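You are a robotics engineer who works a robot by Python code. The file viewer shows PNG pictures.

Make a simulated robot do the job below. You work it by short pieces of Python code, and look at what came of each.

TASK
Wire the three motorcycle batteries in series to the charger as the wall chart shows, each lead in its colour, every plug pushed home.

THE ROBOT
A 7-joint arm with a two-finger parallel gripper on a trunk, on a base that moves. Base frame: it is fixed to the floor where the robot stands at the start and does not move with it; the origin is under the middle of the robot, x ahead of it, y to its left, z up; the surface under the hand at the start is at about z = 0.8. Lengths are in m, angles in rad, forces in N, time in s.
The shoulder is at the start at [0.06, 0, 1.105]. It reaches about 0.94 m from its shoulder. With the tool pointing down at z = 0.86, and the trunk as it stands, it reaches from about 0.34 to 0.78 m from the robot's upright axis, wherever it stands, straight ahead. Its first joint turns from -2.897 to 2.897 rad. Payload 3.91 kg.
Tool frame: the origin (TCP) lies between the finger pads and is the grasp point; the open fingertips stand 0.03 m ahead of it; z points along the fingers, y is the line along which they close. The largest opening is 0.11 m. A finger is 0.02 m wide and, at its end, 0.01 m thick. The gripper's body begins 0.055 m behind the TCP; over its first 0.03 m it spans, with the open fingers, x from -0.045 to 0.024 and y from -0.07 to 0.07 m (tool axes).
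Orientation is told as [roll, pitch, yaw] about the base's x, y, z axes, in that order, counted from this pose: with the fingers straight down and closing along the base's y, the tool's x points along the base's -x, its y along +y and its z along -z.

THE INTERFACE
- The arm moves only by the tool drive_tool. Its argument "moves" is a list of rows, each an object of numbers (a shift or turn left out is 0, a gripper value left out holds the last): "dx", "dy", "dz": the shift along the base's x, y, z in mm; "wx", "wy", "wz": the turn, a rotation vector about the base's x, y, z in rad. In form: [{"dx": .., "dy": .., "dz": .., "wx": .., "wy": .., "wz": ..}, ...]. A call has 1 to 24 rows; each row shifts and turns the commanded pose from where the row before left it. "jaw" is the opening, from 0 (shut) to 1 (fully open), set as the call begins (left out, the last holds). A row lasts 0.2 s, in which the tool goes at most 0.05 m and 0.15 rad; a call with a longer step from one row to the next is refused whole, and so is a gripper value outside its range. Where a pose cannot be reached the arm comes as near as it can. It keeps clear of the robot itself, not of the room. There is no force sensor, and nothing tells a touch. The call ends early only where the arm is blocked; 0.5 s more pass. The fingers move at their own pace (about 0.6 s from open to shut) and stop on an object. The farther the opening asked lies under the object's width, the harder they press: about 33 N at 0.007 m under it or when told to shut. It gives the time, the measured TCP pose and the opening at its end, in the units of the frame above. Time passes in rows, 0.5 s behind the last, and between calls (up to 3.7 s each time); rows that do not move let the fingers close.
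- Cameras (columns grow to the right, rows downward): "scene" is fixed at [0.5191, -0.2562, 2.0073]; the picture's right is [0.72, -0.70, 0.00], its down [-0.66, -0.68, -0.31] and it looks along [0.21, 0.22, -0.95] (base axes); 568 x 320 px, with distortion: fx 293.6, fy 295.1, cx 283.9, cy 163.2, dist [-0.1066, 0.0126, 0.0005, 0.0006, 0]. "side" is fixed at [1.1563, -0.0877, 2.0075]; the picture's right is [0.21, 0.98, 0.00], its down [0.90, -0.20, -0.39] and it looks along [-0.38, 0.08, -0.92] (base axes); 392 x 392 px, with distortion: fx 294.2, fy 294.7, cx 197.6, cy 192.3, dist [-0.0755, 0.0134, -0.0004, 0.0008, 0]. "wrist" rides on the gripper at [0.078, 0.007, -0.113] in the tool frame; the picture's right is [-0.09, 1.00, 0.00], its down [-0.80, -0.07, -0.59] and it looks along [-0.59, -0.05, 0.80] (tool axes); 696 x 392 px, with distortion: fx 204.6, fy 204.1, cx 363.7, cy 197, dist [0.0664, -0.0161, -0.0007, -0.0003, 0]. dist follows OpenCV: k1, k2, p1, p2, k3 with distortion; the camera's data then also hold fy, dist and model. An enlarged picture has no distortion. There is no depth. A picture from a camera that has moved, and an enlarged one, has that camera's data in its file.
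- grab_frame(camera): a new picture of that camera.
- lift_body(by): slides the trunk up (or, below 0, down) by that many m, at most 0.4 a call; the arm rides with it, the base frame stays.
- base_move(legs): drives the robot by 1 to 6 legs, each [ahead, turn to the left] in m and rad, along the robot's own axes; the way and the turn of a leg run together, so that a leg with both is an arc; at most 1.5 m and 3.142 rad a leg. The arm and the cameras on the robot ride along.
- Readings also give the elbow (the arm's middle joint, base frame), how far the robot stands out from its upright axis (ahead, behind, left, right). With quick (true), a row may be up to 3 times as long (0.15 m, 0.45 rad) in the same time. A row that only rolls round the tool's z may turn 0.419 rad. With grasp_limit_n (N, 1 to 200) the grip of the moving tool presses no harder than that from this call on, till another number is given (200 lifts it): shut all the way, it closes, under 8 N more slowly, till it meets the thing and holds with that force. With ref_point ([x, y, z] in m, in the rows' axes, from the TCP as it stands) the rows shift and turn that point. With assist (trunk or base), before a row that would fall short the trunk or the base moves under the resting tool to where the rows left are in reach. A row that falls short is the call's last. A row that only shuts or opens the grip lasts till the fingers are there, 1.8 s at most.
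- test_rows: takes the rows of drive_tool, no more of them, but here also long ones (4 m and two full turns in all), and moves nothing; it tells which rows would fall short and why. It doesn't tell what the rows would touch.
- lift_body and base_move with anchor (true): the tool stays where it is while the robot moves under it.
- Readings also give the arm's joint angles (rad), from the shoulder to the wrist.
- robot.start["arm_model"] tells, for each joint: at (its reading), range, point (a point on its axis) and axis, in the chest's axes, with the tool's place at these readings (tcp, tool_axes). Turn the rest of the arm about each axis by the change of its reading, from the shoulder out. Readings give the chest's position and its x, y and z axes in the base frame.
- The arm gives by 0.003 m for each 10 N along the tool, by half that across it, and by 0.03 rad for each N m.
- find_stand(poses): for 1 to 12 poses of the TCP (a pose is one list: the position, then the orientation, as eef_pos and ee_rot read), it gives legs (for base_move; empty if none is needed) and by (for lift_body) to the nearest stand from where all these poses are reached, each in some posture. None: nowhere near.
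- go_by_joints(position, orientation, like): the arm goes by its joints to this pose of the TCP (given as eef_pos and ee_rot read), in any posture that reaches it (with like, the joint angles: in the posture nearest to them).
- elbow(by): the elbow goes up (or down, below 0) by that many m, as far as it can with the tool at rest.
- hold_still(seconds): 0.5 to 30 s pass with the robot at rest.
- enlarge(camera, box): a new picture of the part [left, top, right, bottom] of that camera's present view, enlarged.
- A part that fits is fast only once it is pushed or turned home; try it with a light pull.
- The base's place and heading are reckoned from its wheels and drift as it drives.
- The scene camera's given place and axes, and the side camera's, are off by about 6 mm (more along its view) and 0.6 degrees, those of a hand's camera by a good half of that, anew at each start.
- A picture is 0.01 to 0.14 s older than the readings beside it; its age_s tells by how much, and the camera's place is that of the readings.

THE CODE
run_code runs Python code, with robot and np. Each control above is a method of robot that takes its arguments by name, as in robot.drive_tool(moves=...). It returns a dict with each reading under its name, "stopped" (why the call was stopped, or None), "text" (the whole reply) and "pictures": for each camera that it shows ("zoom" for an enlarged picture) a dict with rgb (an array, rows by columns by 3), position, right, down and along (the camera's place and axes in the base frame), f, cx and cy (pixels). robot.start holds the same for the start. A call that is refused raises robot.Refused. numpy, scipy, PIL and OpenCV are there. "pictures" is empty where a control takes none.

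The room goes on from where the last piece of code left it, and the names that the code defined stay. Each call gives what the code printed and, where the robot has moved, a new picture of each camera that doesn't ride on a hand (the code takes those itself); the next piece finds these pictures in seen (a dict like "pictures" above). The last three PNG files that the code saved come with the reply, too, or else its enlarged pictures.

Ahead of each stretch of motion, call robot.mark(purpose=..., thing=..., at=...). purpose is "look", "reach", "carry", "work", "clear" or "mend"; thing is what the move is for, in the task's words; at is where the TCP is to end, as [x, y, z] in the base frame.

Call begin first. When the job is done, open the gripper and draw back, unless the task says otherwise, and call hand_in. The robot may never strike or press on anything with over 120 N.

Request:
begin()

```text
The code runs in /workdir/runs/start0.
t: 0.0
eef_pos: [0.4088, 0.1715, 1.2868]
ee_rot: [0.0, 0.001, 0.0]
finger_gap: 0.1097
joint angles: [-0.377, -0.003, 0.079, 1.663, 0.0, 1.482, 0.456]
elbow: [0.0966, 0.0163, 1.4861]
trunk travel left (down, up): [-0.55, 0.06]
robot x, y, heading: [0.0007, 0.0012, -0.003]
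stands out: [0.461, 0.252, 0.258, 0.258]
chest position: [0.0001, -0.0005, 1.1051]
chest axes: [[1.0, 0.0, 0.0], [0.0, 1.0, -0.0001], [0.0, 0.0001, 1.0]]
at 0 s; pictures: scene, side
```

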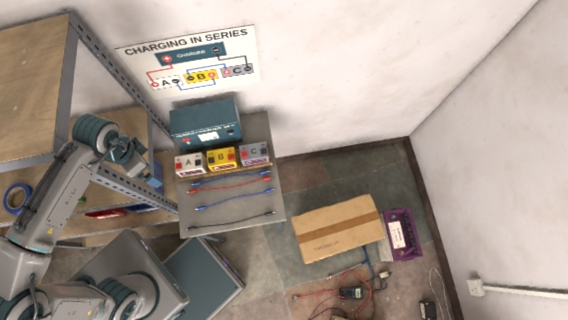

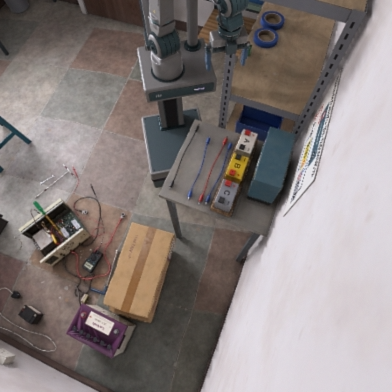

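```python
from PIL import Image
import cv2, json
def save(p, name):
    Image.fromarray(p['rgb']).save(name)
print(robot.start.keys())
print(robot.start['arm_model'])
r=robot.enlarge(camera='scene', box=[105,15,275,120]); z1=r['pictures']['zoom']; save(z1,'z1.png')
print({k:v for k,v in z1.items() if k!='rgb'}, z1['rgb'].shape)
r=robot.enlarge(camera='scene', box=[155,90,295,245]); z2=r['pictures']['zoom']; save(z2,'z2.png')
r=robot.enlarge(camera='side', box=[155,110,305,245]); z3=r['pictures']['zoom']; save(z3,'z3.png')
print(r['text'])
```

```text
dict_keys(['stopped', 'text', 't', 'eef_pos', 'ee_rot', 'finger_gap', 'joint angles', 'elbow', 'trunk travel left (down, up)', 'robot x, y, heading', 'stands out', 'chest position', 'chest axes', 'pictures', 'arm_model'])
{'at': [-0.37717, -0.00332, 0.07819, 1.66382, 0.00017, 1.48109, 0.45536], 'range': [[-2.86234, 2.86234], [-1.46608, 2.05949], [-2.56563, 2.56563], [0.03491, 2.56563], [-2.86234, 2.86234], [-2.00713, 2.00713], [-3.00197, 3.00197]], 'point': [[0.06, -0.0001, -0.1599], [0.06, -0.0001, 0.0001], [0.0596, -0.0003, 0.1141], [0.0927, 0.016, 0.3802], [0.1959, 0.0665, 0.4078], [0.4088, 0.1707, 0.3865], [0.4088, 0.1707, 0.3165]], 'axis': [[0.0, 0.0001, -1.0], [-0.3683, 0.9297, 0.0001], [-0.0032, -0.0014, 1.0], [-0.4397, 0.8981, -0.0002], [0.8945, 0.438, -0.0895], [-0.4397, 0.8981, 0.0], [0.0, 0.0001, -1.0]], 'slides': [False, False, False, False, False, False, False], 'tcp': [0.4088, 0.1708, 0.1815], 'tool_axes': [[-1.0, 0.0, 0.0], [0.0, 1.0, 0.0001], [0.0, 0.0001, -1.0]]}
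{'position': array([ 0.5191, -0.2562,  2.0073]), 'right': array([ 0.7185, -0.6955,  0.    ]), 'down': array([-0.6621, -0.6839, -0.3065]), 'along': array([ 0.2132,  0.2202, -0.9519]), 'f': 808.3, 'cx': 561.7, 'cy': 437.6, 'age_s': 0.074} (319, 568, 3)
2.58 times; it has an f, cx and cy of its own
at 0 s; pictures: z1.png, z2.png, z3.png
```

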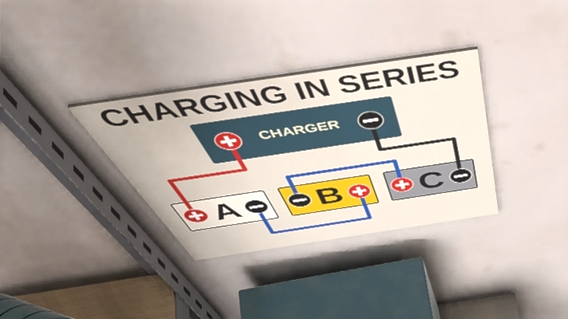

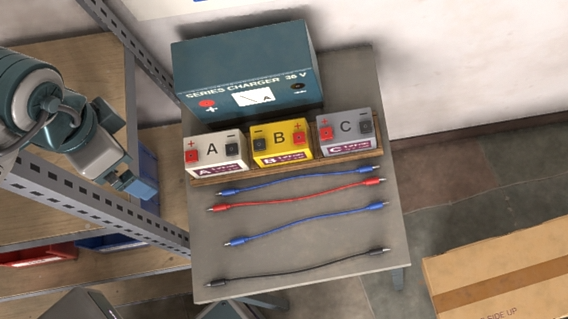

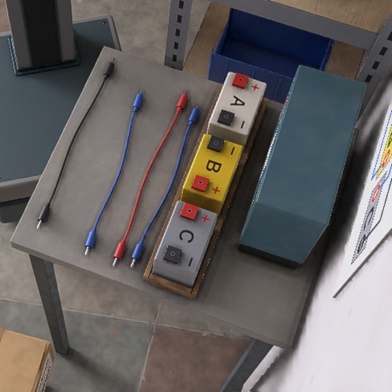

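```python
Z={}
def enl(cam, box, name, up=2):
    r=robot.enlarge(camera=cam, box=box); z=r['pictures']['zoom']; Z[name]=z
    im=Image.fromarray(z['rgb']); 
    if up!=1: im=im.resize((im.width*up, im.height*up), Image.LANCZOS)
    im.save(name+'.png'); print(name, z['rgb'].shape, z['f'], z['cx'], z['cy'])
    return z
enl('scene',[168,120,273,179],'s1')
enl('scene',[175,165,290,240],'s2')
enl('side',[215,125,280,190],'s3')
```

```text
s1 (319, 568, 3) 1552.7 625.5 233.2
s2 (319, 568, 3) 1227.1 503.9 -7.7
s3 (392, 392, 3) 1755.0 -104.0 405.0
at 0 s; pictures: s1.png, s2.png, s3.png
```

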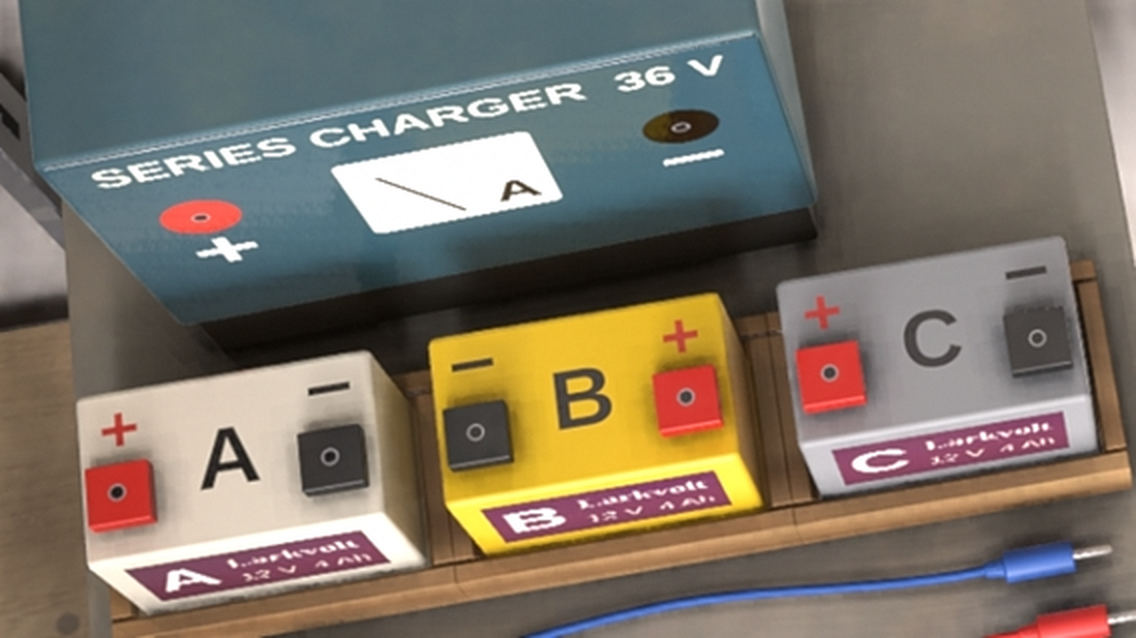

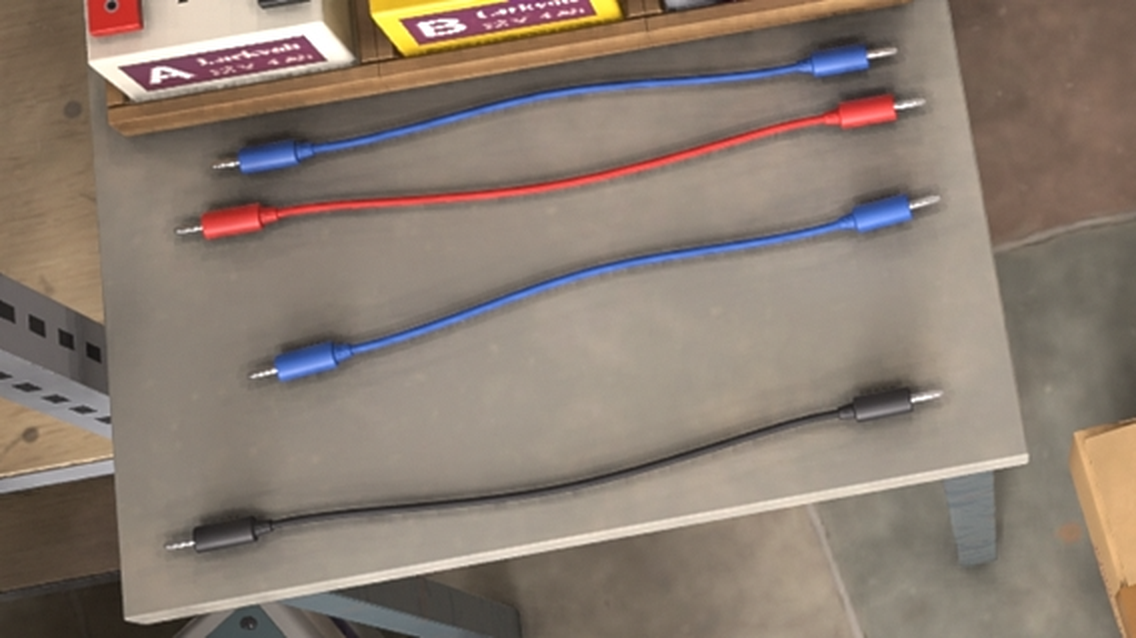

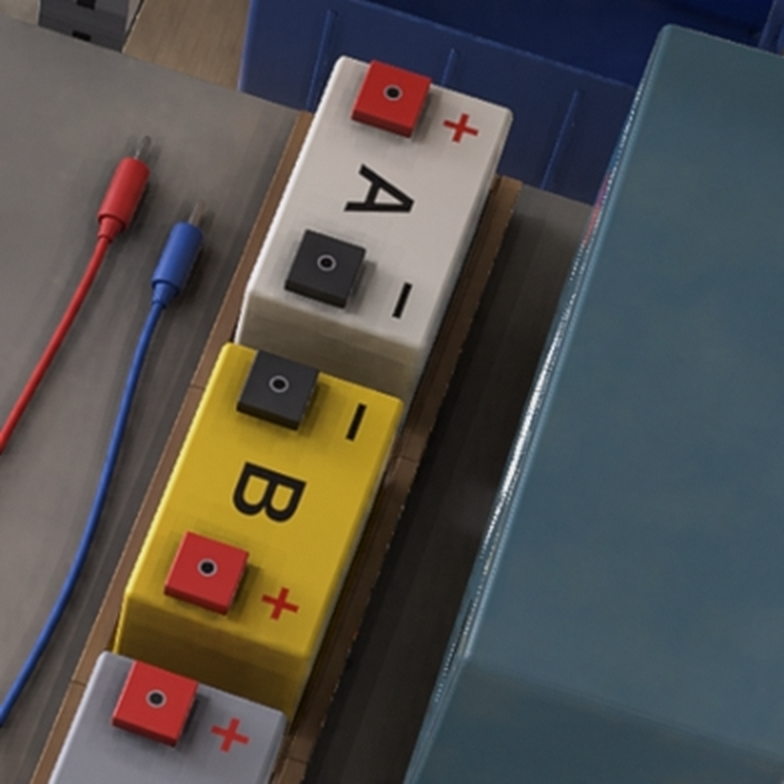

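```python
enl('side',[200,165,275,240],'s4')
enl('side',[158,120,248,220],'s5')
enl('side',[235,125,305,215],'s6')
```

```text
s4 (392, 392, 3) 1526.1 -12.4 142.5
s5 (392, 392, 3) 1150.0 174.8 283.6
s6 (392, 392, 3) 1267.8 -119.1 293.3
at 0 s; pictures: s4.png, s5.png, s6.png
```

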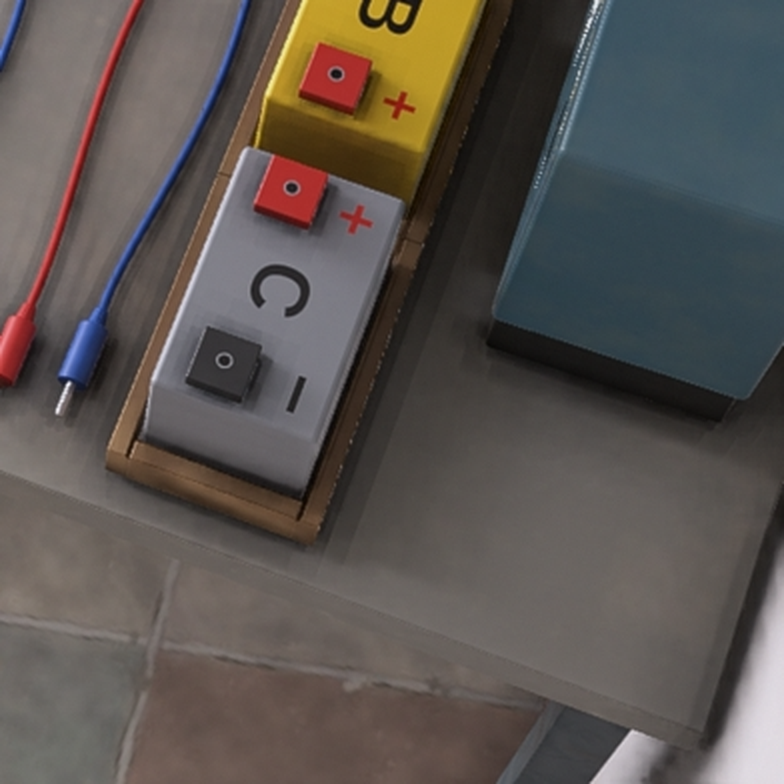

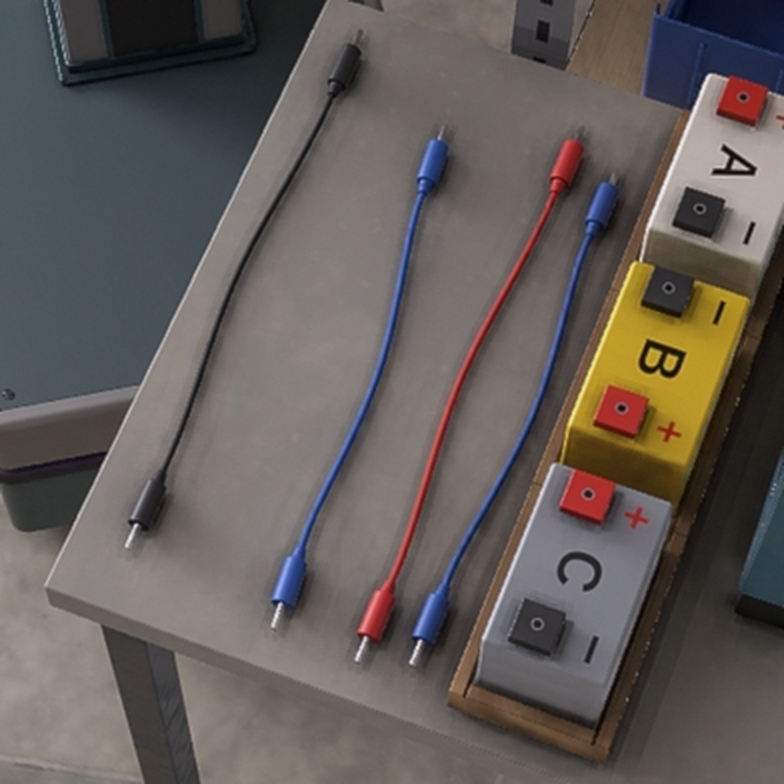

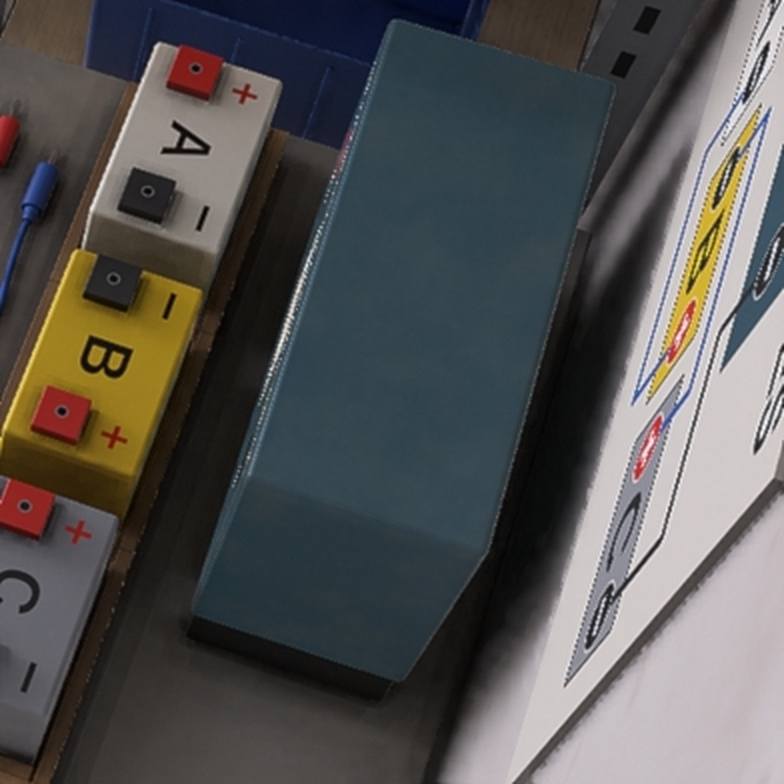

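```python
np.set_printoptions(precision=4, suppress=True, linewidth=160)
def ray(z,u,v,up=2):
    u=(u+0.5)/up-0.5; v=(v+0.5)/up-0.5
    x=(u-z['cx'])/z['f']; y=(v-z['cy'])/z.get('fy',z['f'])
    if 'dist' in z and z['dist'] is not None:
        K=np.array([[z['f'],0,z['cx']],[0,z.get('fy',z['f']),z['cy']],[0,0,1]])
        x,y=cv2.undistortPoints(np.array([[[u,v]]],float),K,np.array(z['dist'],float))[0,0]
    d=np.array(z['along'])+x*np.array(z['right'])+y*np.array(z['down'])
    return np.array(z['position'],float), d/np.linalg.norm(d)
def tri(*rays):
    A=np.zeros((3,3)); b=np.zeros(3)
    for o,d in rays:
        M=np.eye(3)-np.outer(d,d); A+=M; b+=M@o
    p=np.linalg.solve(A,b)
    return p, [round(float(np.linalg.norm(np.cross(p-o,d))),4) for o,d in rays]
def onz(r,z):
    o,d=r; return o+d*(z-o[2])/d[2]
def T(n,a,b): 
    p,e=tri(ray(Z[a[0]],a[1],a[2]),ray(Z[b[0]],b[1],b[2])); print(n,p,e); return p
P={}
P['A+']=T('A+',('s1',117,492),('s3',392,92))
P['A-']=T('A-',('s1',330,456),('s3',326,262))
P['B-']=T('B-',('s1',475,431),('s3',279,384))
P['B+']=T('B+',('s1',685,397),('s3',207,568))
P['C+']=T('C+',('s1',829,372),('s3',156,698))
P['C-']=T('C-',('s1',1037,338),('s4',224,360))
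for n,a,b in [('blk L tip',(165,546),(360,31)),('blk L body',(225,534),(346,66)),('blk R tip',(942,395),(128,547)),('blk R body',(882,404),(148,503)),
 ('blu2 L tip',(250,376),(444,125)),('blu2 L body',(306,361),(433,164)),('blu2 R tip',(939,200),(275,629)),('blu2 R body',(881,212),(290,580)),
 ('red L tip',(177,232),(582,126)),('red L body',(232,221),(567,163)),('red R tip',(925,103),(359,661)),('red R body',(866,111),(377,614)),
 ('blu1 L tip',(213,166),(615,172)),('blu1 L body',(269,156),(602,205)),('blu1 R tip',(897,51),(413,666)),('blu1 R body',(838,60),(432,617))]:
    P[n]=T(n,('s2',)+a,('s5',)+b)
T('table FR',('s2',1028,455),('s5',46,588))
T('chg top FL',('s1',36,168),('s6',391,19))
T('chg top FR',('s1',755,33),('s6',250,472))
T('chg bot FR',('s1',815,203),('s6',192,612))
T('chg foot FR',('s1',816,238),('s6',187,635))
T('C top BR',('s1',1062,237),('s4',319,444))
T('A top BL',('s1',78,401),('s3',511,108))
T('B top BL',('s1',430,340),('s3',403,400))
T('B top BR',('s1',717,293),('s3',308,655))
```

```text
A+ [0.4544 0.2965 0.8865] [0.002, 0.002]
A- [0.5214 0.2516 0.8866] [0.002, 0.002]
B- [0.5674 0.2211 0.8862] [0.0019, 0.0019]
B+ [0.6339 0.1762 0.8852] [0.0019, 0.0019]
C+ [0.6801 0.1451 0.8864] [0.002, 0.002]
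C- [0.7467 0.1    0.8863] [0.0021, 0.0021]
blk L tip [0.2997 0.104  0.7984] [0.0019, 0.0019]
blk L body [0.3238 0.0891 0.7982] [0.0026, 0.0026]
blk R tip [ 0.6187 -0.1031  0.7982] [0.0028, 0.0028]
blk R body [ 0.5946 -0.0865  0.7998] [0.0023, 0.0023]
blu2 L tip [0.3807 0.1393 0.8003] [0.0021, 0.0021]
blu2 L body [0.4049 0.1268 0.7972] [0.002, 0.002]
blu2 R tip [ 0.6854 -0.0309  0.7964] [0.0027, 0.0027]
blu2 R body [ 0.6597 -0.0164  0.8012] [0.0023, 0.0023]
red L tip [0.3994 0.2223 0.7993] [0.0027, 0.0027]
red L body [0.4228 0.2072 0.7986] [0.0022, 0.0022]
red R tip [0.7149 0.0109 0.7975] [0.0031, 0.0031]
red R body [0.6902 0.0274 0.8002] [0.0024, 0.0024]
blu1 L tip [0.4338 0.236  0.7966] [0.0012, 0.0012]
blu1 L body [0.4573 0.2202 0.7999] [0.0023, 0.0023]
blu1 R tip [0.7239 0.0405 0.7968] [0.0025, 0.0025]
blu1 R body [0.6984 0.0573 0.7996] [0.0025, 0.0025]
table FR [ 0.6297 -0.1531  0.7891] [0.0023, 0.0023]
chg top FL [0.514  0.3597 0.9927] [0.0016, 0.0016]
chg top FR [0.7314 0.2231 0.9937] [0.003, 0.003]
chg bot FR [0.7322 0.2228 0.8339] [0.0023, 0.0023]
chg foot FR [0.7293 0.2274 0.7932] [0.0025, 0.0025]
C top BR [0.785  0.1291 0.8737] [0.0031, 0.0031]
A top BL [0.4656 0.3414 0.8772] [0.0026, 0.0026]
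B top BL [0.579  0.266  0.8773] [0.0022, 0.0022]
B top BR [0.6717 0.2036 0.8774] [0.0025, 0.0025]
at 0 s; pictures: none, as the robot has not moved
```

```python
r=robot.grab_frame(camera='wrist'); w=r['pictures']['wrist']; Z['w0']=w
Image.fromarray(w['rgb']).resize((1392,784),Image.LANCZOS).save('w0.png')
print({k:v for k,v in w.items() if k!='rgb'})
enl('side',[185,0,285,100],'s7')
enl('scene',[40,95,200,215],'s8')
```

```text
{'position': array([0.3306, 0.1774, 1.3996]), 'right': array([0.0887, 0.996 , 0.0004]), 'down': array([ 0.8008, -0.0716,  0.5946]), 'along': array([ 0.5923, -0.0524, -0.804 ]), 'f': 204.6, 'cx': 363.7, 'cy': 197.0, 'fy': 204.1, 'dist': array([ 0.0664, -0.0161, -0.0007, -0.0003,  0.    ]), 'model': 'radial', 'age_s': 0.043}
s7 (392, 392, 3) 1084.3 53.1 733.9
s8 (319, 568, 3) 717.7 713.8 181.9
at 0 s; pictures: w0.png, s7.png, s8.png
```

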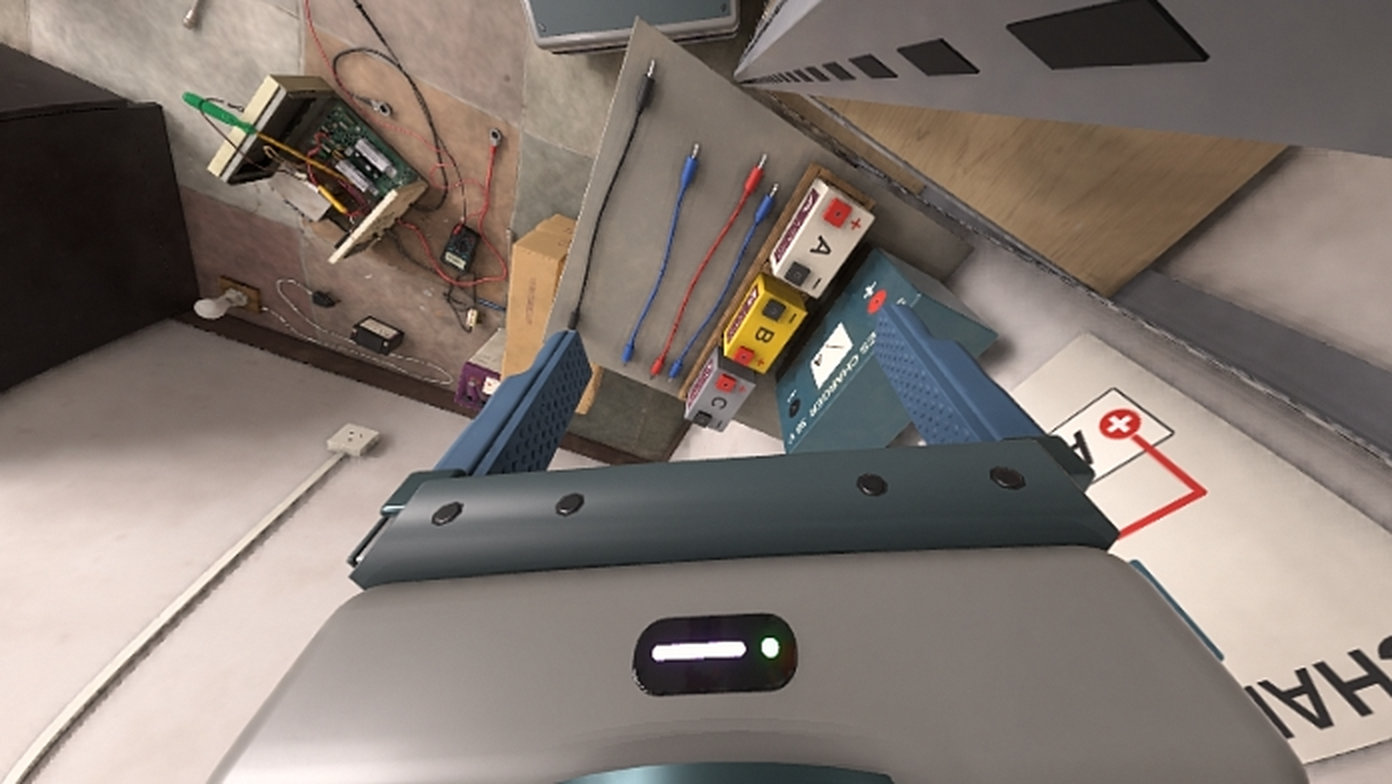

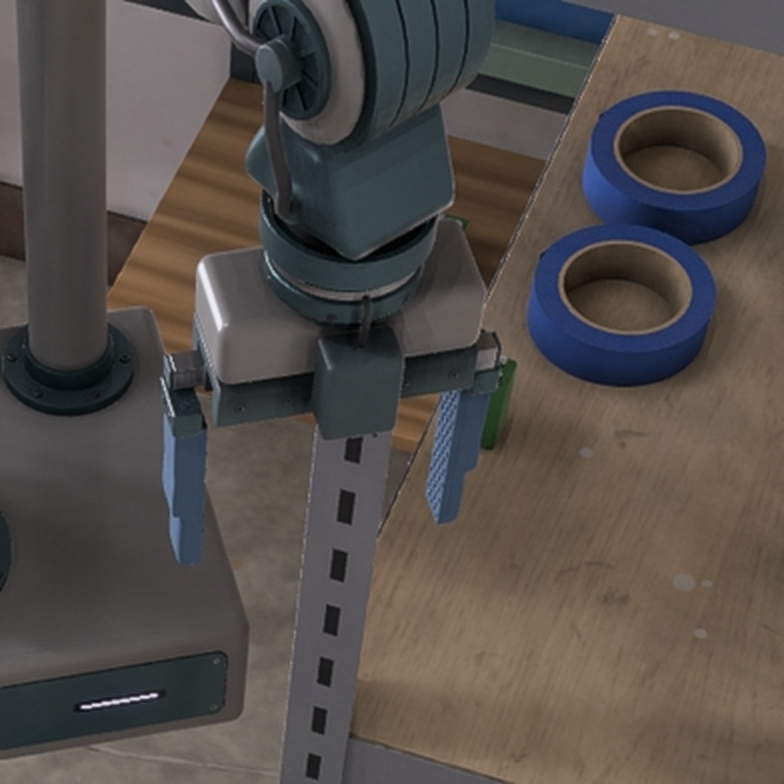

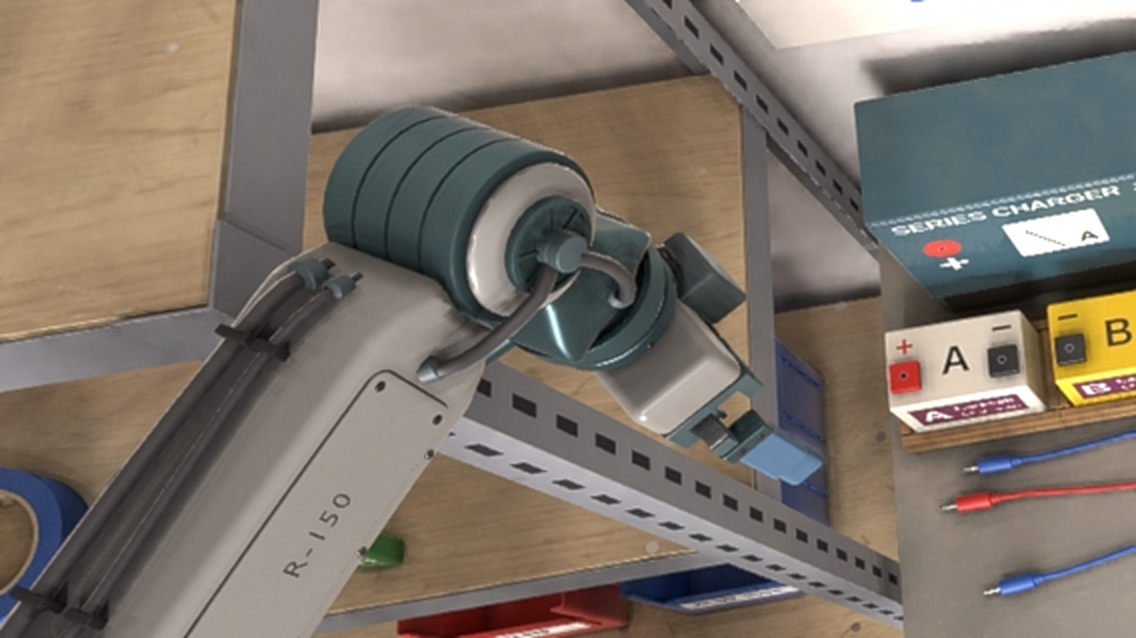

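```python
ang=np.arctan2(P['C-'][1]-P['A+'][1],P['C-'][0]-P['A+'][0]); print('row angle',np.degrees(ang))
U=np.array([np.cos(ang),np.sin(ang),0]); V=np.array([-np.sin(ang),np.cos(ang),0]); W=np.array([0,0,1.])
O=np.array([P['A+'][0],P['A+'][1],0])
RT=np.stack([U,V,W],1)
def toT(p): return RT.T@(np.asarray(p)-O)
def toB(q): return O+RT@np.asarray(q,float)
for k in P: print(k,toT(P[k]))
def vline(r1,r2):
    (o1,d1),(o2,d2)=r1,r2
    t=np.linalg.solve(np.stack([d1[:2],-d2[:2]],1),o2[:2]-o1[:2]); return o1+t[0]*d1,o2+t[1]*d2
for nm,a,b in [('post slots',('s8',606,443),('s7',338,565)),('post slots2',('s8',606,443),('w0',940,57))]:
    p,q=vline(ray(Z[a[0]],a[1],a[2]),ray(Z[b[0]],b[1],b[2])); print(nm,p,q,toT(p))
p,q=vline(ray(Z['s8'],730,72),ray(Z['s6'],635,40)); print('rear post',p,toT(p))
for n,(zz,a,b) in {'FL':('s2',124,616),'FR':('s2',1028,455),'BR':('s4',700,738),'BL':('s6',590,232)}.items():
    p=onz(ray(Z[zz],a,b),0.792); print('table',n,p,toT(p))
print('chg+',tri(ray(Z['s1'],201,217),ray(Z['w0'],877,301)), 'chg-',tri(ray(Z['s1'],681,127),ray(Z['w0'],795,408)))
a=np.array([0.514,0.3597,0.9927]); b=np.array([0.7314,0.2231,0.9937]); print(toT(a),toT(b))
n=np.cross(b-a,W); n/=np.linalg.norm(n)
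for nm,px in [('ch+',(201,217)),('ch-',(681,127))]:
    o,d=ray(Z['s1'],*px); p=o+d*((a-o)@n)/(d@n); P[nm]=p; print(nm,p,toT(p))
print('robot',toT([0,0,0]),'shoulder',toT([0.06,0,1.105]),'tcp',toT([0.4088,0.1715,1.2868]))
def proj(z,p):
    q=np.asarray(p,float)-np.array(z['position']); c=np.array([q@z['right'],q@z['down'],q@z['along']])
    x,y=c[0]/c[2],c[1]/c[2]
    if 'dist' in z and z['dist'] is not None:
        k1,k2,p1,p2,k3=z['dist']; r2=x*x+y*y; s=1+k1*r2+k2*r2*r2+k3*r2**3
        x,y=x*s+2*p1*x*y+p2*(r2+2*x*x), y*s+p1*(r2+2*y*y)+2*p2*x*y
    return np.array([z['cx']+z['f']*x, z['cy']+z.get('fy',z['f'])*y])
def enl_w(box,name,up=2): return enl('wrist',box,name,up)
enl_w([310,70,460,220],'w1')
```

```text
row angle -33.90160275236002
A+ [0.     0.     0.8865]
A- [0.0806 0.0001 0.8866]
B- [0.1358 0.0004 0.8862]
B+ [0.2161 0.0003 0.8852]
C+ [0.2717 0.0002 0.8864]
C- [ 0.3522 -0.      0.8863]
blk L tip [-0.0211 -0.2461  0.7984]
blk L body [ 0.0072 -0.245   0.7982]
blk R tip [ 0.3592 -0.24    0.7982]
blk R body [ 0.3299 -0.2397  0.7998]
blu2 L tip [ 0.0265 -0.1715  0.8003]
blu2 L body [ 0.0535 -0.1684  0.7972]
blu2 R tip [ 0.3743 -0.1428  0.7964]
blu2 R body [ 0.3449 -0.1451  0.8012]
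red L tip [-0.0043 -0.0922  0.7993]
red L body [ 0.0235 -0.0917  0.7986]
red R tip [ 0.3755 -0.0917  0.7975]
red R body [ 0.3458 -0.0918  0.8002]
blu1 L tip [ 0.0166 -0.0617  0.7966]
blu1 L body [ 0.0449 -0.0617  0.7999]
blu1 R tip [ 0.3664 -0.0621  0.7968]
blu1 R body [ 0.3359 -0.0624  0.7996]
post slots [0.3282 0.2165 1.2193] [0.3282 0.2165 1.1486] [-0.0601 -0.1368  1.2193]
post slots2 [0.3309 0.21   1.2301] [0.3309 0.21   1.3162] [-0.0543 -0.1407  1.2301]
rear post [0.5176 0.501  1.0419] [-0.0617  0.205   1.0419]
table FL [0.2645 0.0916 0.792 ] [-0.0434 -0.2759  0.792 ]
table FR [ 0.63   -0.1556  0.792 ] [ 0.3978 -0.2773  0.792 ]
table BR [0.9131 0.267  0.792 ] [0.3972 0.2313 0.792 ]
table BL [0.5444 0.5143 0.792 ] [-0.0468  0.231   0.792 ]
chg+ (array([0.5468, 0.3338, 0.9393]), [0.0019, 0.0019]) chg- (array([0.6991, 0.2382, 0.9403]), [0.0031, 0.0031])
[0.0142 0.0857 0.9927] [0.2708 0.0936 0.9937]
ch+ [0.5464 0.3393 0.9257] [0.0524 0.0869 0.9257]
ch- [0.7004 0.2426 0.924 ] [0.2342 0.0925 0.924 ]
robot [-0.2118 -0.4995  0.    ] shoulder [-0.162  -0.4661  1.105 ] tcp [ 0.0318 -0.1292  1.2868]
w1 (390, 696, 3) 540.8 292.9 328.5
at 0 s; pictures: w1.png
```

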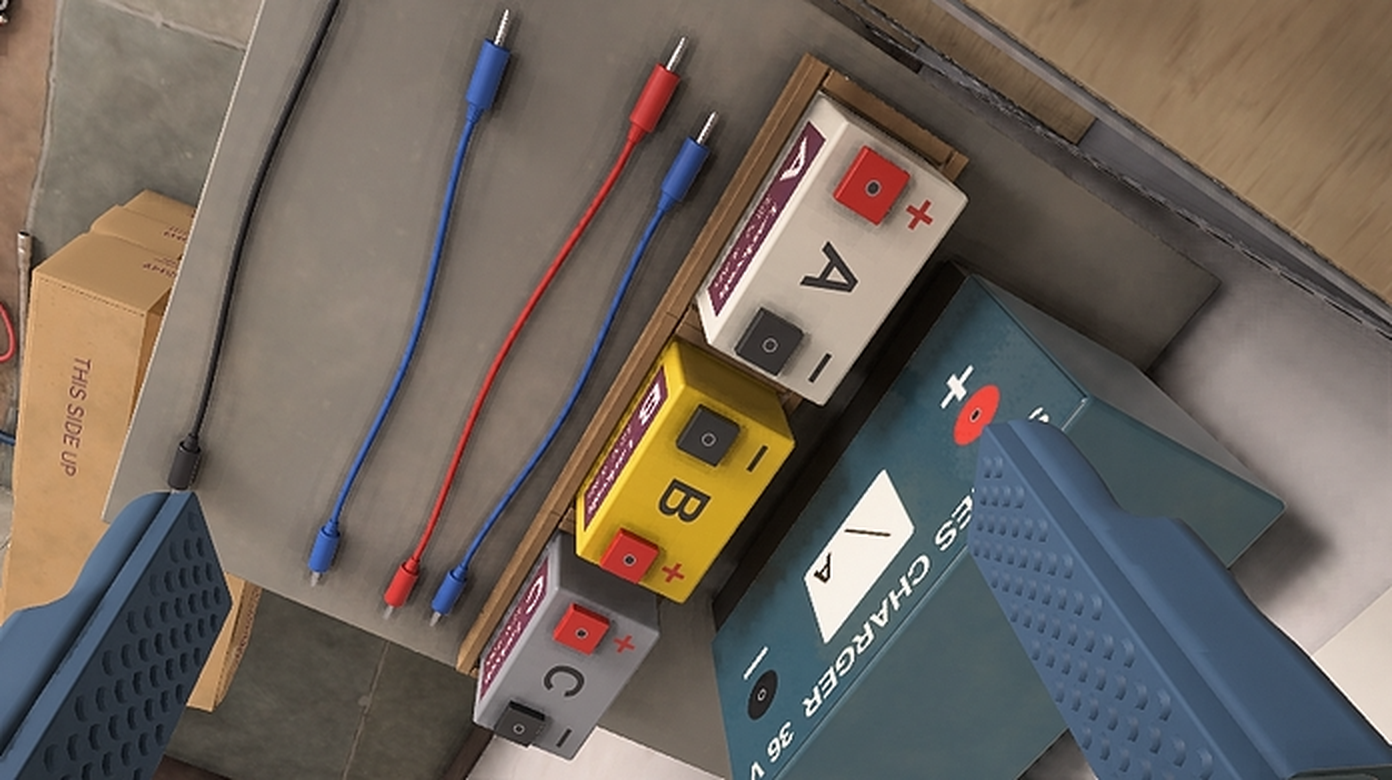

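```python
from scipy.spatial.transform import Rotation as Rot, Slerp
from scipy.optimize import least_squares
AM=robot.start['arm_model']
q0=np.array(AM['at']); QR=np.array(AM['range']); PT=np.array(AM['point']); AX=np.array(AM['axis']); AX/=np.linalg.norm(AX,axis=1)[:,None]
TCP0=np.array(AM['tcp']); TA0=np.array(AM['tool_axes']).T
CH=np.array(robot.start['chest position'])
def fk(q,ch=None):
    ch=CH if ch is None else ch
    R=np.eye(3); t=np.zeros(3); pts=[]; axs=[]
    for i in range(7):
        pts.append(R@PT[i]+t+ch); axs.append(R@AX[i])
        Ri=Rot.from_rotvec(AX[i]*(q[i]-q0[i])).as_matrix()
        t=t+R@(PT[i]-Ri@PT[i]); R=R@Ri
    return R@TCP0+t+ch, R@TA0, np.array(pts), np.array(axs)
R0=np.diag([-1.,1,-1])
def rpy2R(e): return Rot.from_euler('xyz',e).as_matrix()@R0
def R2rpy(R): return Rot.from_matrix(R@R0.T).as_euler('xyz')
print(fk(q0)[:2])
enl_w([335,68,395,118],'w2')
enl_w([385,80,460,170],'w3')
enl('side',[200,10,265,75],'s9')
r=robot.test_rows(moves=[{'dx':250,'dy':-120,'dz':-300,'wz':-0.59}]); print(r)
```

```text
(array([0.4089, 0.1703, 1.2866]), array([[-1.    ,  0.    ,  0.    ],
       [ 0.    ,  1.    ,  0.0001],
       [ 0.    ,  0.0001, -1.    ]]))
w2 (390, 696, 3) 1662.9 337.4 1025.7
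w3 (390, 696, 3) 902.7 92.4 506.9
s9 (392, 392, 3) 1661.6 -6.8 1060.6
{'stopped': None, 'text': 'every row is in reach', 'every row is in reach': '', 'pictures': {}}
at 0 s; pictures: scene, side, w2.png, w3.png, s9.png
```

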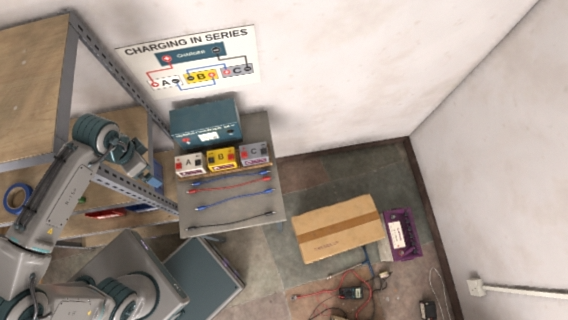

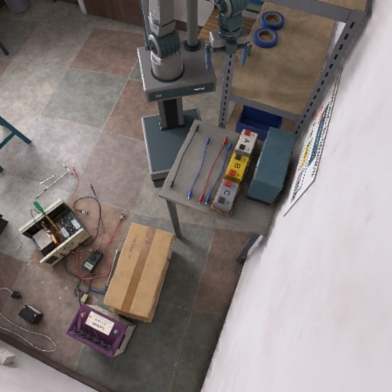

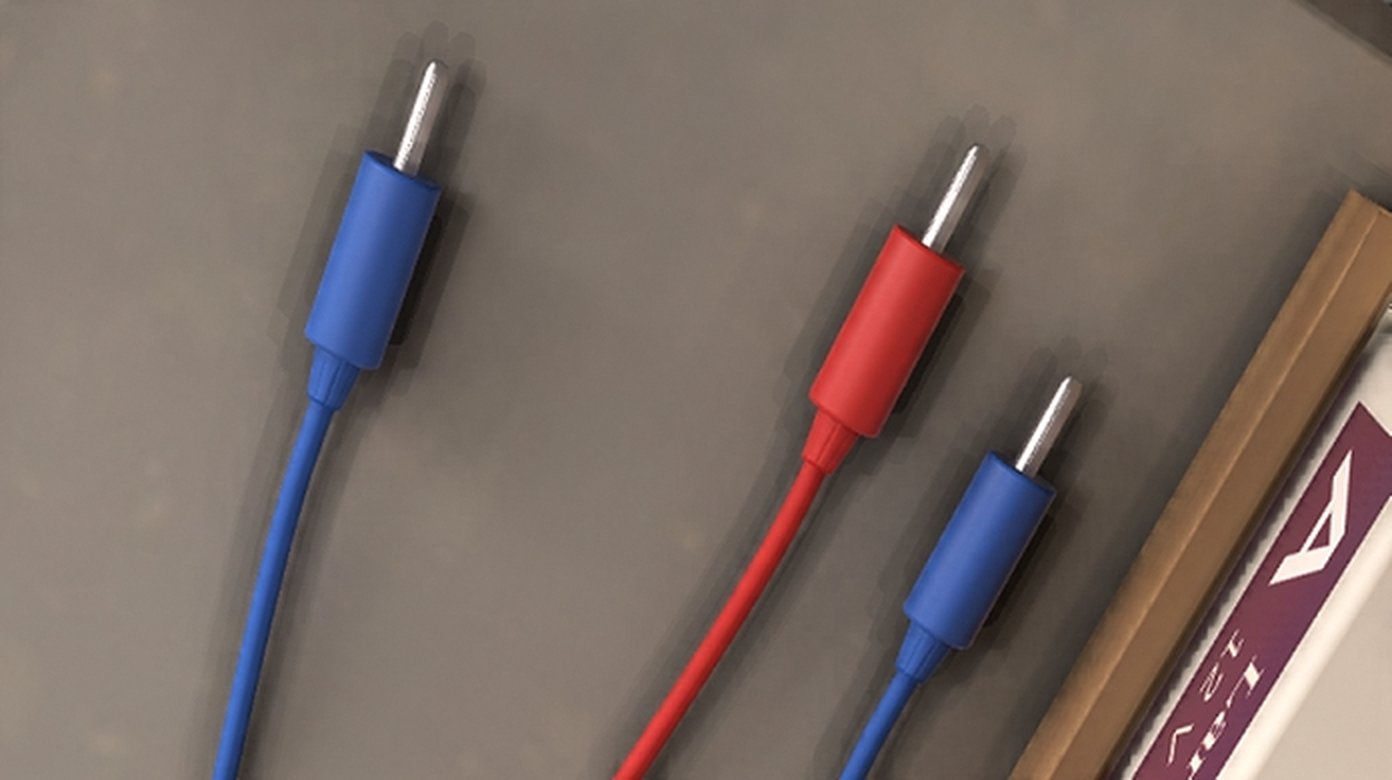

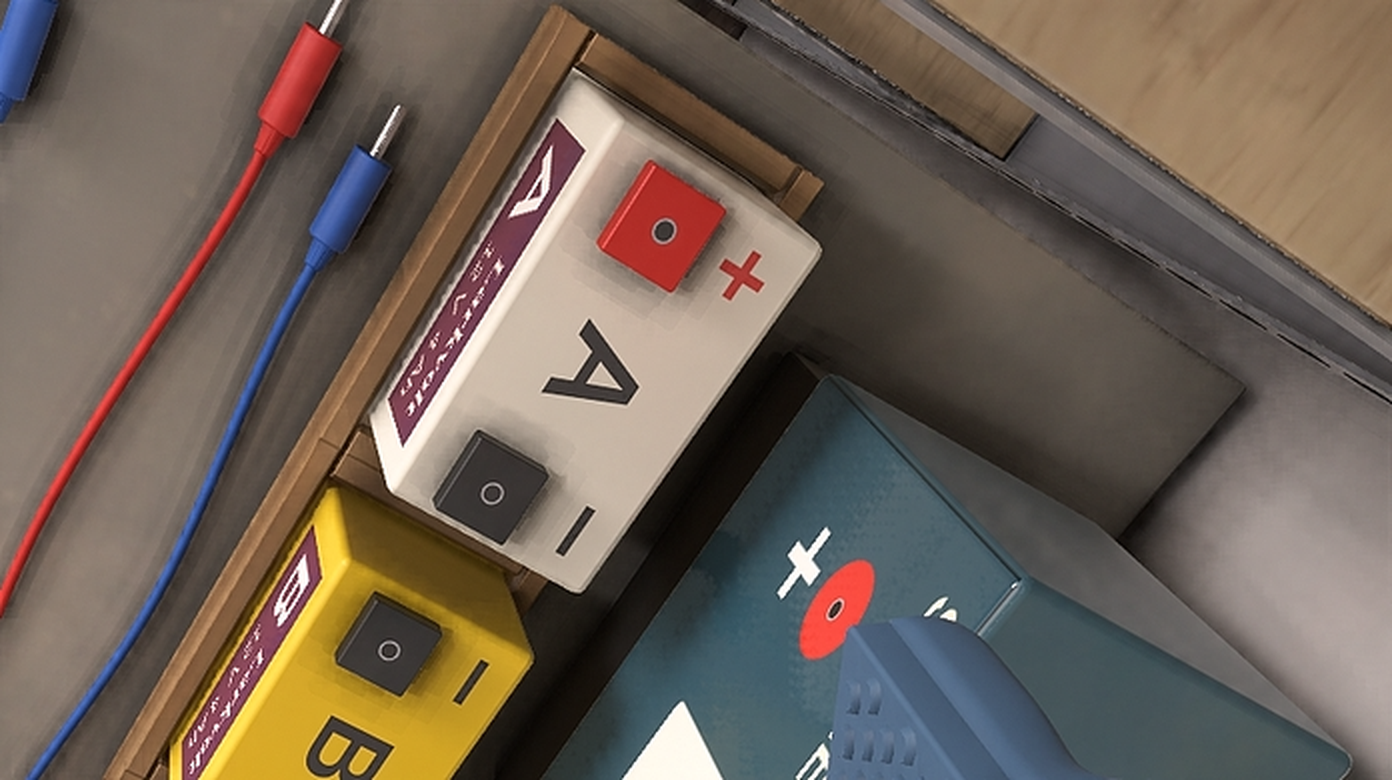

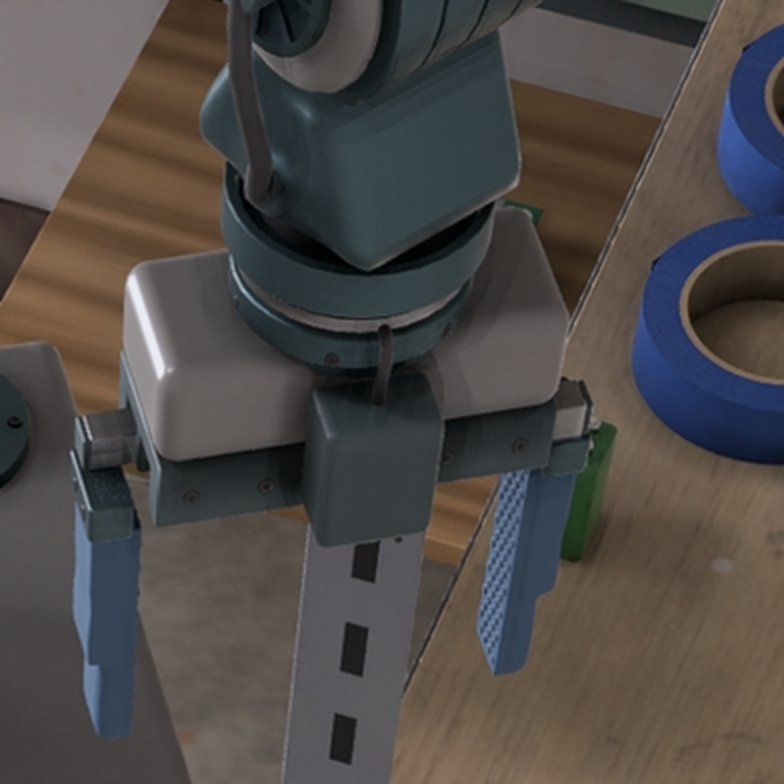

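```python
def onplane(r,p,n):
    o,d=r; return o+d*((np.asarray(p)-o)@n)/(d@n)
f=lambda a,b,z=0.799: toT(onz(ray(Z['w2'],a,b),z))
tip=f(436,60); s1_,s2_=f(366,153),f(441,186); e1,e2=f(305,334),f(380,366); rel=f(322,405)
print('pin',np.linalg.norm(tip-(s1_+s2_)/2),'dia',np.linalg.norm(s1_-s2_),np.linalg.norm(e1-e2),'body',np.linalg.norm((s1_+s2_-e1-e2)/2),'relief',np.linalg.norm(rel-(e1+e2)/2),'pin d',np.linalg.norm(f(405,125)-f(429,133)))
f3=lambda a,b,z=0.886: toT(onz(ray(Z['w3'],a,b),z))
print('term',f3(655,162),f3(726,209),f3(672,293),f3(600,243),'A+',f3(664,231),'A-',f3(492,493),'B-',f3(389,649),'ring',np.linalg.norm(f3(651,231)-f3(677,231)))
print('batt A top',[f3(a,b,0.877) for a,b in [(627,120),(822,245),(580,594),(390,490)]])
print('tray',[f3(a,b,0.81) for a,b in [(555,6),(598,32),(105,775)]])
tcp=np.array(robot.start['eef_pos'])
for nm,px,x in [('tipL in',(130,735),0.01),('tipL out',(100,738),0.01),('tipR in',(497,675),0.01),('tipR out',(525,668),0.01),('stepL',(86,660),0.01),('stepR',(553,593),0.01),('rail L',(155,526),0.022),('rail R',(552,465),0.022),('housL',(160,455),0.028),('housR',(560,390),0.028),('boxL',(318,547),0.045),('boxR',(428,535),0.045),('carrierL',(92,540),0.012)]:
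    print(nm, onplane(ray(Z['s9'],*px),tcp+[x,0,0],np.array([1.,0,0]))-tcp)
wc=Z['w0']
for nm,px in [('railL',(348,577)),('railR',(1118,543)),('tipL',(580,331)),('tipR',(878,308))]:
    print(nm,onplane(ray(wc,*px),tcp+[-0.022 if nm[0]=='r' else -0.01,0,0],np.array([1.,0,0]))-tcp)
```

```text
pin 0.01602437787804397 dia 0.012519584371469415 0.012833154871328483 body 0.02810931337628041 relief 0.009024273818388301 pin d 0.0038830888226977756
term [-0.0066 -0.0107  0.886 ] [-0.0065  0.013   0.886 ] [0.0176 0.0138 0.886 ] [ 0.0166 -0.0112  0.886 ] A+ [0.0059 0.002  0.886 ] A- [0.0876 0.0026 0.886 ] B- [0.1436 0.0029 0.886 ] ring 0.006965811594104653
batt A top [array([-0.0107, -0.0207,  0.877 ]), array([-0.0113,  0.0451,  0.877 ]), array([0.1031, 0.0474, 0.877 ]), array([ 0.1036, -0.0214,  0.877 ])]
tray [array([-0.0215, -0.0381,  0.81  ]), array([-0.0221, -0.0233,  0.81  ]), array([ 0.2634, -0.0366,  0.81  ])]
tipL in [ 0.01   -0.0547 -0.0294]
tipL out [ 0.01   -0.0639 -0.0286]
tipR in [ 0.01    0.0585 -0.0298]
tipR out [ 0.01    0.0671 -0.0289]
stepL [ 0.01   -0.069   0.0016]
stepR [ 0.01    0.0714 -0.002 ]
rail L [ 0.022  -0.054   0.0556]
rail R [0.022  0.0585 0.0546]
housL [ 0.028  -0.0554  0.0836]
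housR [0.028  0.0542 0.084 ]
boxL [ 0.045  -0.0147  0.0612]
boxR [0.045  0.0162 0.0593]
carrierL [ 0.012  -0.069   0.0451]
railL [-0.022  -0.0574  0.0766]
railR [-0.022   0.0549  0.0776]
tipL [-0.01   -0.0561 -0.0269]
tipR [-0.01    0.0543 -0.0258]
at 0 s; pictures: none, as the robot has not moved
```

```python
SZ={'wrist':(696,392),'scene':(568,320),'side':(392,392)}
CAM={c:robot.start['pictures'][c] for c in ('scene','side')}; CAM['wrist']=Z['w0']
def Rc(z): 
    M=np.stack([z['right'],z['down'],z['along']],1).astype(float); u_,_,vt=np.linalg.svd(M); return u_@vt
# nominal camera mount in the tool frame
Rt0=R0.copy(); RCT=Rt0.T@Rc(Z['w0']); PCT=np.array([0.078,0.007,-0.113])
print(RCT)
X={'wrist':np.zeros(6),'scene':np.zeros(6),'side':np.zeros(6)}   # mount corrections in camera axes
def cpose(z,x=None):
    x=X[z['cam']] if x is None else x
    R=Rc(z); return np.array(z['position'],float)+R@x[:3], R@Rot.from_rotvec(x[3:]).as_matrix()
def cor(z,x=None):
    p,R=cpose(z,x); d=dict(z); d.update(position=p,right=R[:,0],down=R[:,1],along=R[:,2]); return d
def pj(z,p,x=None):
    o,R=cpose(z,x); c=(np.asarray(p,float)-o)@R
    return np.stack([z['cx']+z['f']*c[...,0]/c[...,2], z['cy']+z['f']*c[...,1]/c[...,2]],-1)
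def cray(z,u,v,up=1): return ray(cor(z),u,v,up)
def full(cam='wrist'):
    z=robot.grab_frame(camera=cam)['pictures'][cam]; z['cam']=cam; CAM[cam]=z; return z
for c in CAM: CAM[c]['cam']=c
def shot(cam,p,zoom=6.0):
    u,v=proj(cor(CAM[cam]),p); w,h=SZ[cam]; hw,hh=w/zoom/2,h/zoom/2
    if not(0<u<w and 0<v<h): return None
    u=np.clip(u,hw,w-hw); v=np.clip(v,hh,h-hh)
    z=robot.enlarge(camera=cam,box=[int(round(u-hw)),int(round(v-hh)),int(round(u+hw)),int(round(v+hh))])['pictures']['zoom']; z['cam']=cam
    return z
def rectify(z,c,e1,e2,half,res):
    hx,hy=(half,half) if np.isscalar(half) else half
    nx,ny=int(round(hx/res)),int(round(hy/res))
    a,b=np.meshgrid(np.arange(-nx,nx+1)*res,np.arange(-ny,ny+1)*res)
    px=pj(z,c+a[...,None]*e1-b[...,None]*e2).astype(np.float32)
    return cv2.remap(z['rgb'],px[...,0],px[...,1],cv2.INTER_CUBIC)
def ringfit(z,c,e1,e2,search=0.012,res=0.0001):
    im=rectify(z,c,e1,e2,search+0.006,res); g=im[...,1].astype(np.float32)
    n=50; a,b=np.meshgrid(np.arange(-n,n+1)*res,np.arange(-n,n+1)*res); r=np.hypot(a,b)
    t=np.exp(-((r-0.0030)/0.0006)**2).astype(np.float32)
    m=cv2.matchTemplate(g,t,cv2.TM_CCOEFF_NORMED); j,i=np.unravel_index(m.argmax(),m.shape)
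    def sub(a,b,c): 
        d=a-2*b+c; return 0 if d==0 else 0.5*(a-c)/d
    di=sub(*m[j,i-1:i+2]) if 0<i<m.shape[1]-1 else 0; dj=sub(*m[j-1:j+2,i]) if 0<j<m.shape[0]-1 else 0
    N=(im.shape[0]-1)/2; x,y=i+di+n,j+dj+n
    p=c+(x-N)*res*e1-(y-N)*res*e2
    im=im.copy(); cv2.drawMarker(im,(int(round(x)),int(round(y))),(0,255,0),cv2.MARKER_CROSS,15,1)
    return p,float(m.max()),im
SOC={k:P[k].copy() for k in ['A+','A-','B-','B+','C+','C-']}
SOC['ch+']=np.array([0.5468,0.3338,0.9393]); SOC['ch-']=np.array([0.6991,0.2382,0.9403])
ca=np.radians(-32.1); UC=np.array([np.cos(ca),np.sin(ca),0]); VC=np.cross(W,UC)
OBS=[]
def lite(z): return {k:v for k,v in z.items() if k!='rgb'}
def sheet(ims,name,cols=4,size=None):
    ims=[np.asarray(i) for i in ims]
    if size: ims=[cv2.resize(i,(size,int(size*i.shape[0]/i.shape[1])),interpolation=cv2.INTER_AREA) for i in ims]
    h=max(i.shape[0] for i in ims); w=max(i.shape[1] for i in ims); rows=(len(ims)+cols-1)//cols
    S=np.zeros((rows*h,min(cols,len(ims))*w,3),np.uint8)
    for k,i in enumerate(ims): S[k//cols*h:k//cols*h+i.shape[0],k%cols*w:k%cols*w+i.shape[1]]=i
    Image.fromarray(S).save(name)
def see_sockets(cam,names,search=0.012,thr=0.4):
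    out=[];ims=[]
    for k in names:
        z=shot(cam,SOC[k])
        if z is None: continue
        e=(UC,W) if k.startswith('ch') else (U,V)
        p,s,im=ringfit(z,SOC[k],*e,search=search)
        cv2.putText(im,f'{k} {s:.2f}',(4,24),0,0.8,(0,255,255),2); ims.append(im)
        print(cam,k,np.round(RT.T@(p-SOC[k])*1000,2),round(s,2))
        if s>thr: out.append((k,lite(z),pj(z,p)))
    return out,ims
allims=[];cand=[]
for cam,names in [('wrist',list(SOC)),('scene',list(SOC)),('side',list(SOC)[:6])]:
    o,ims=see_sockets(cam,names,search=0.014); cand+=o; allims+=ims
sheet(allims,'rings.png',8,180)
```

```text
[[-0.0887 -0.8008 -0.5923]
 [ 0.9961 -0.0716 -0.0524]
 [-0.0004 -0.5946  0.804 ]]
wrist A+ [5.9  1.86 0.  ] 0.89
wrist A- [7.03 2.39 0.  ] 0.87
wrist B- [8.09 2.67 0.  ] 0.88
wrist B+ [10.2   3.84  0.  ] 0.95
wrist C+ [10.37  4.03  0.  ] 0.94
wrist C- [12.03  5.03  0.  ] 0.92
wrist ch+ [-0.22 -0.01  4.75] 0.9
wrist ch- [-1.96 -0.06  5.79] 0.87
scene A+ [ 1.39 -1.59  0.  ] 0.94
scene A- [ 1.3  -1.52  0.  ] 0.94
scene B- [ 1.37 -1.75  0.  ] 0.93
scene B+ [ 1.49 -1.36  0.  ] 0.95
scene C+ [ 1.21 -1.64  0.  ] 0.94
scene C- [ 1.3  -1.45  0.  ] 0.94
scene ch+ [-1.14 -0.04 -4.76] 0.77
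scene ch- [-0.69 -0.02 -6.83] 0.83
side A+ [-1.91  1.3   0.  ] 0.92
side A- [-1.81  1.25  0.  ] 0.91
side B- [-1.84  1.    0.  ] 0.9
side B+ [-2.06  1.19  0.  ] 0.9
side C+ [-1.67  1.25  0.  ] 0.94
side C- [-1.69  1.51  0.  ] 0.93
at 0 s; pictures: rings.png
```

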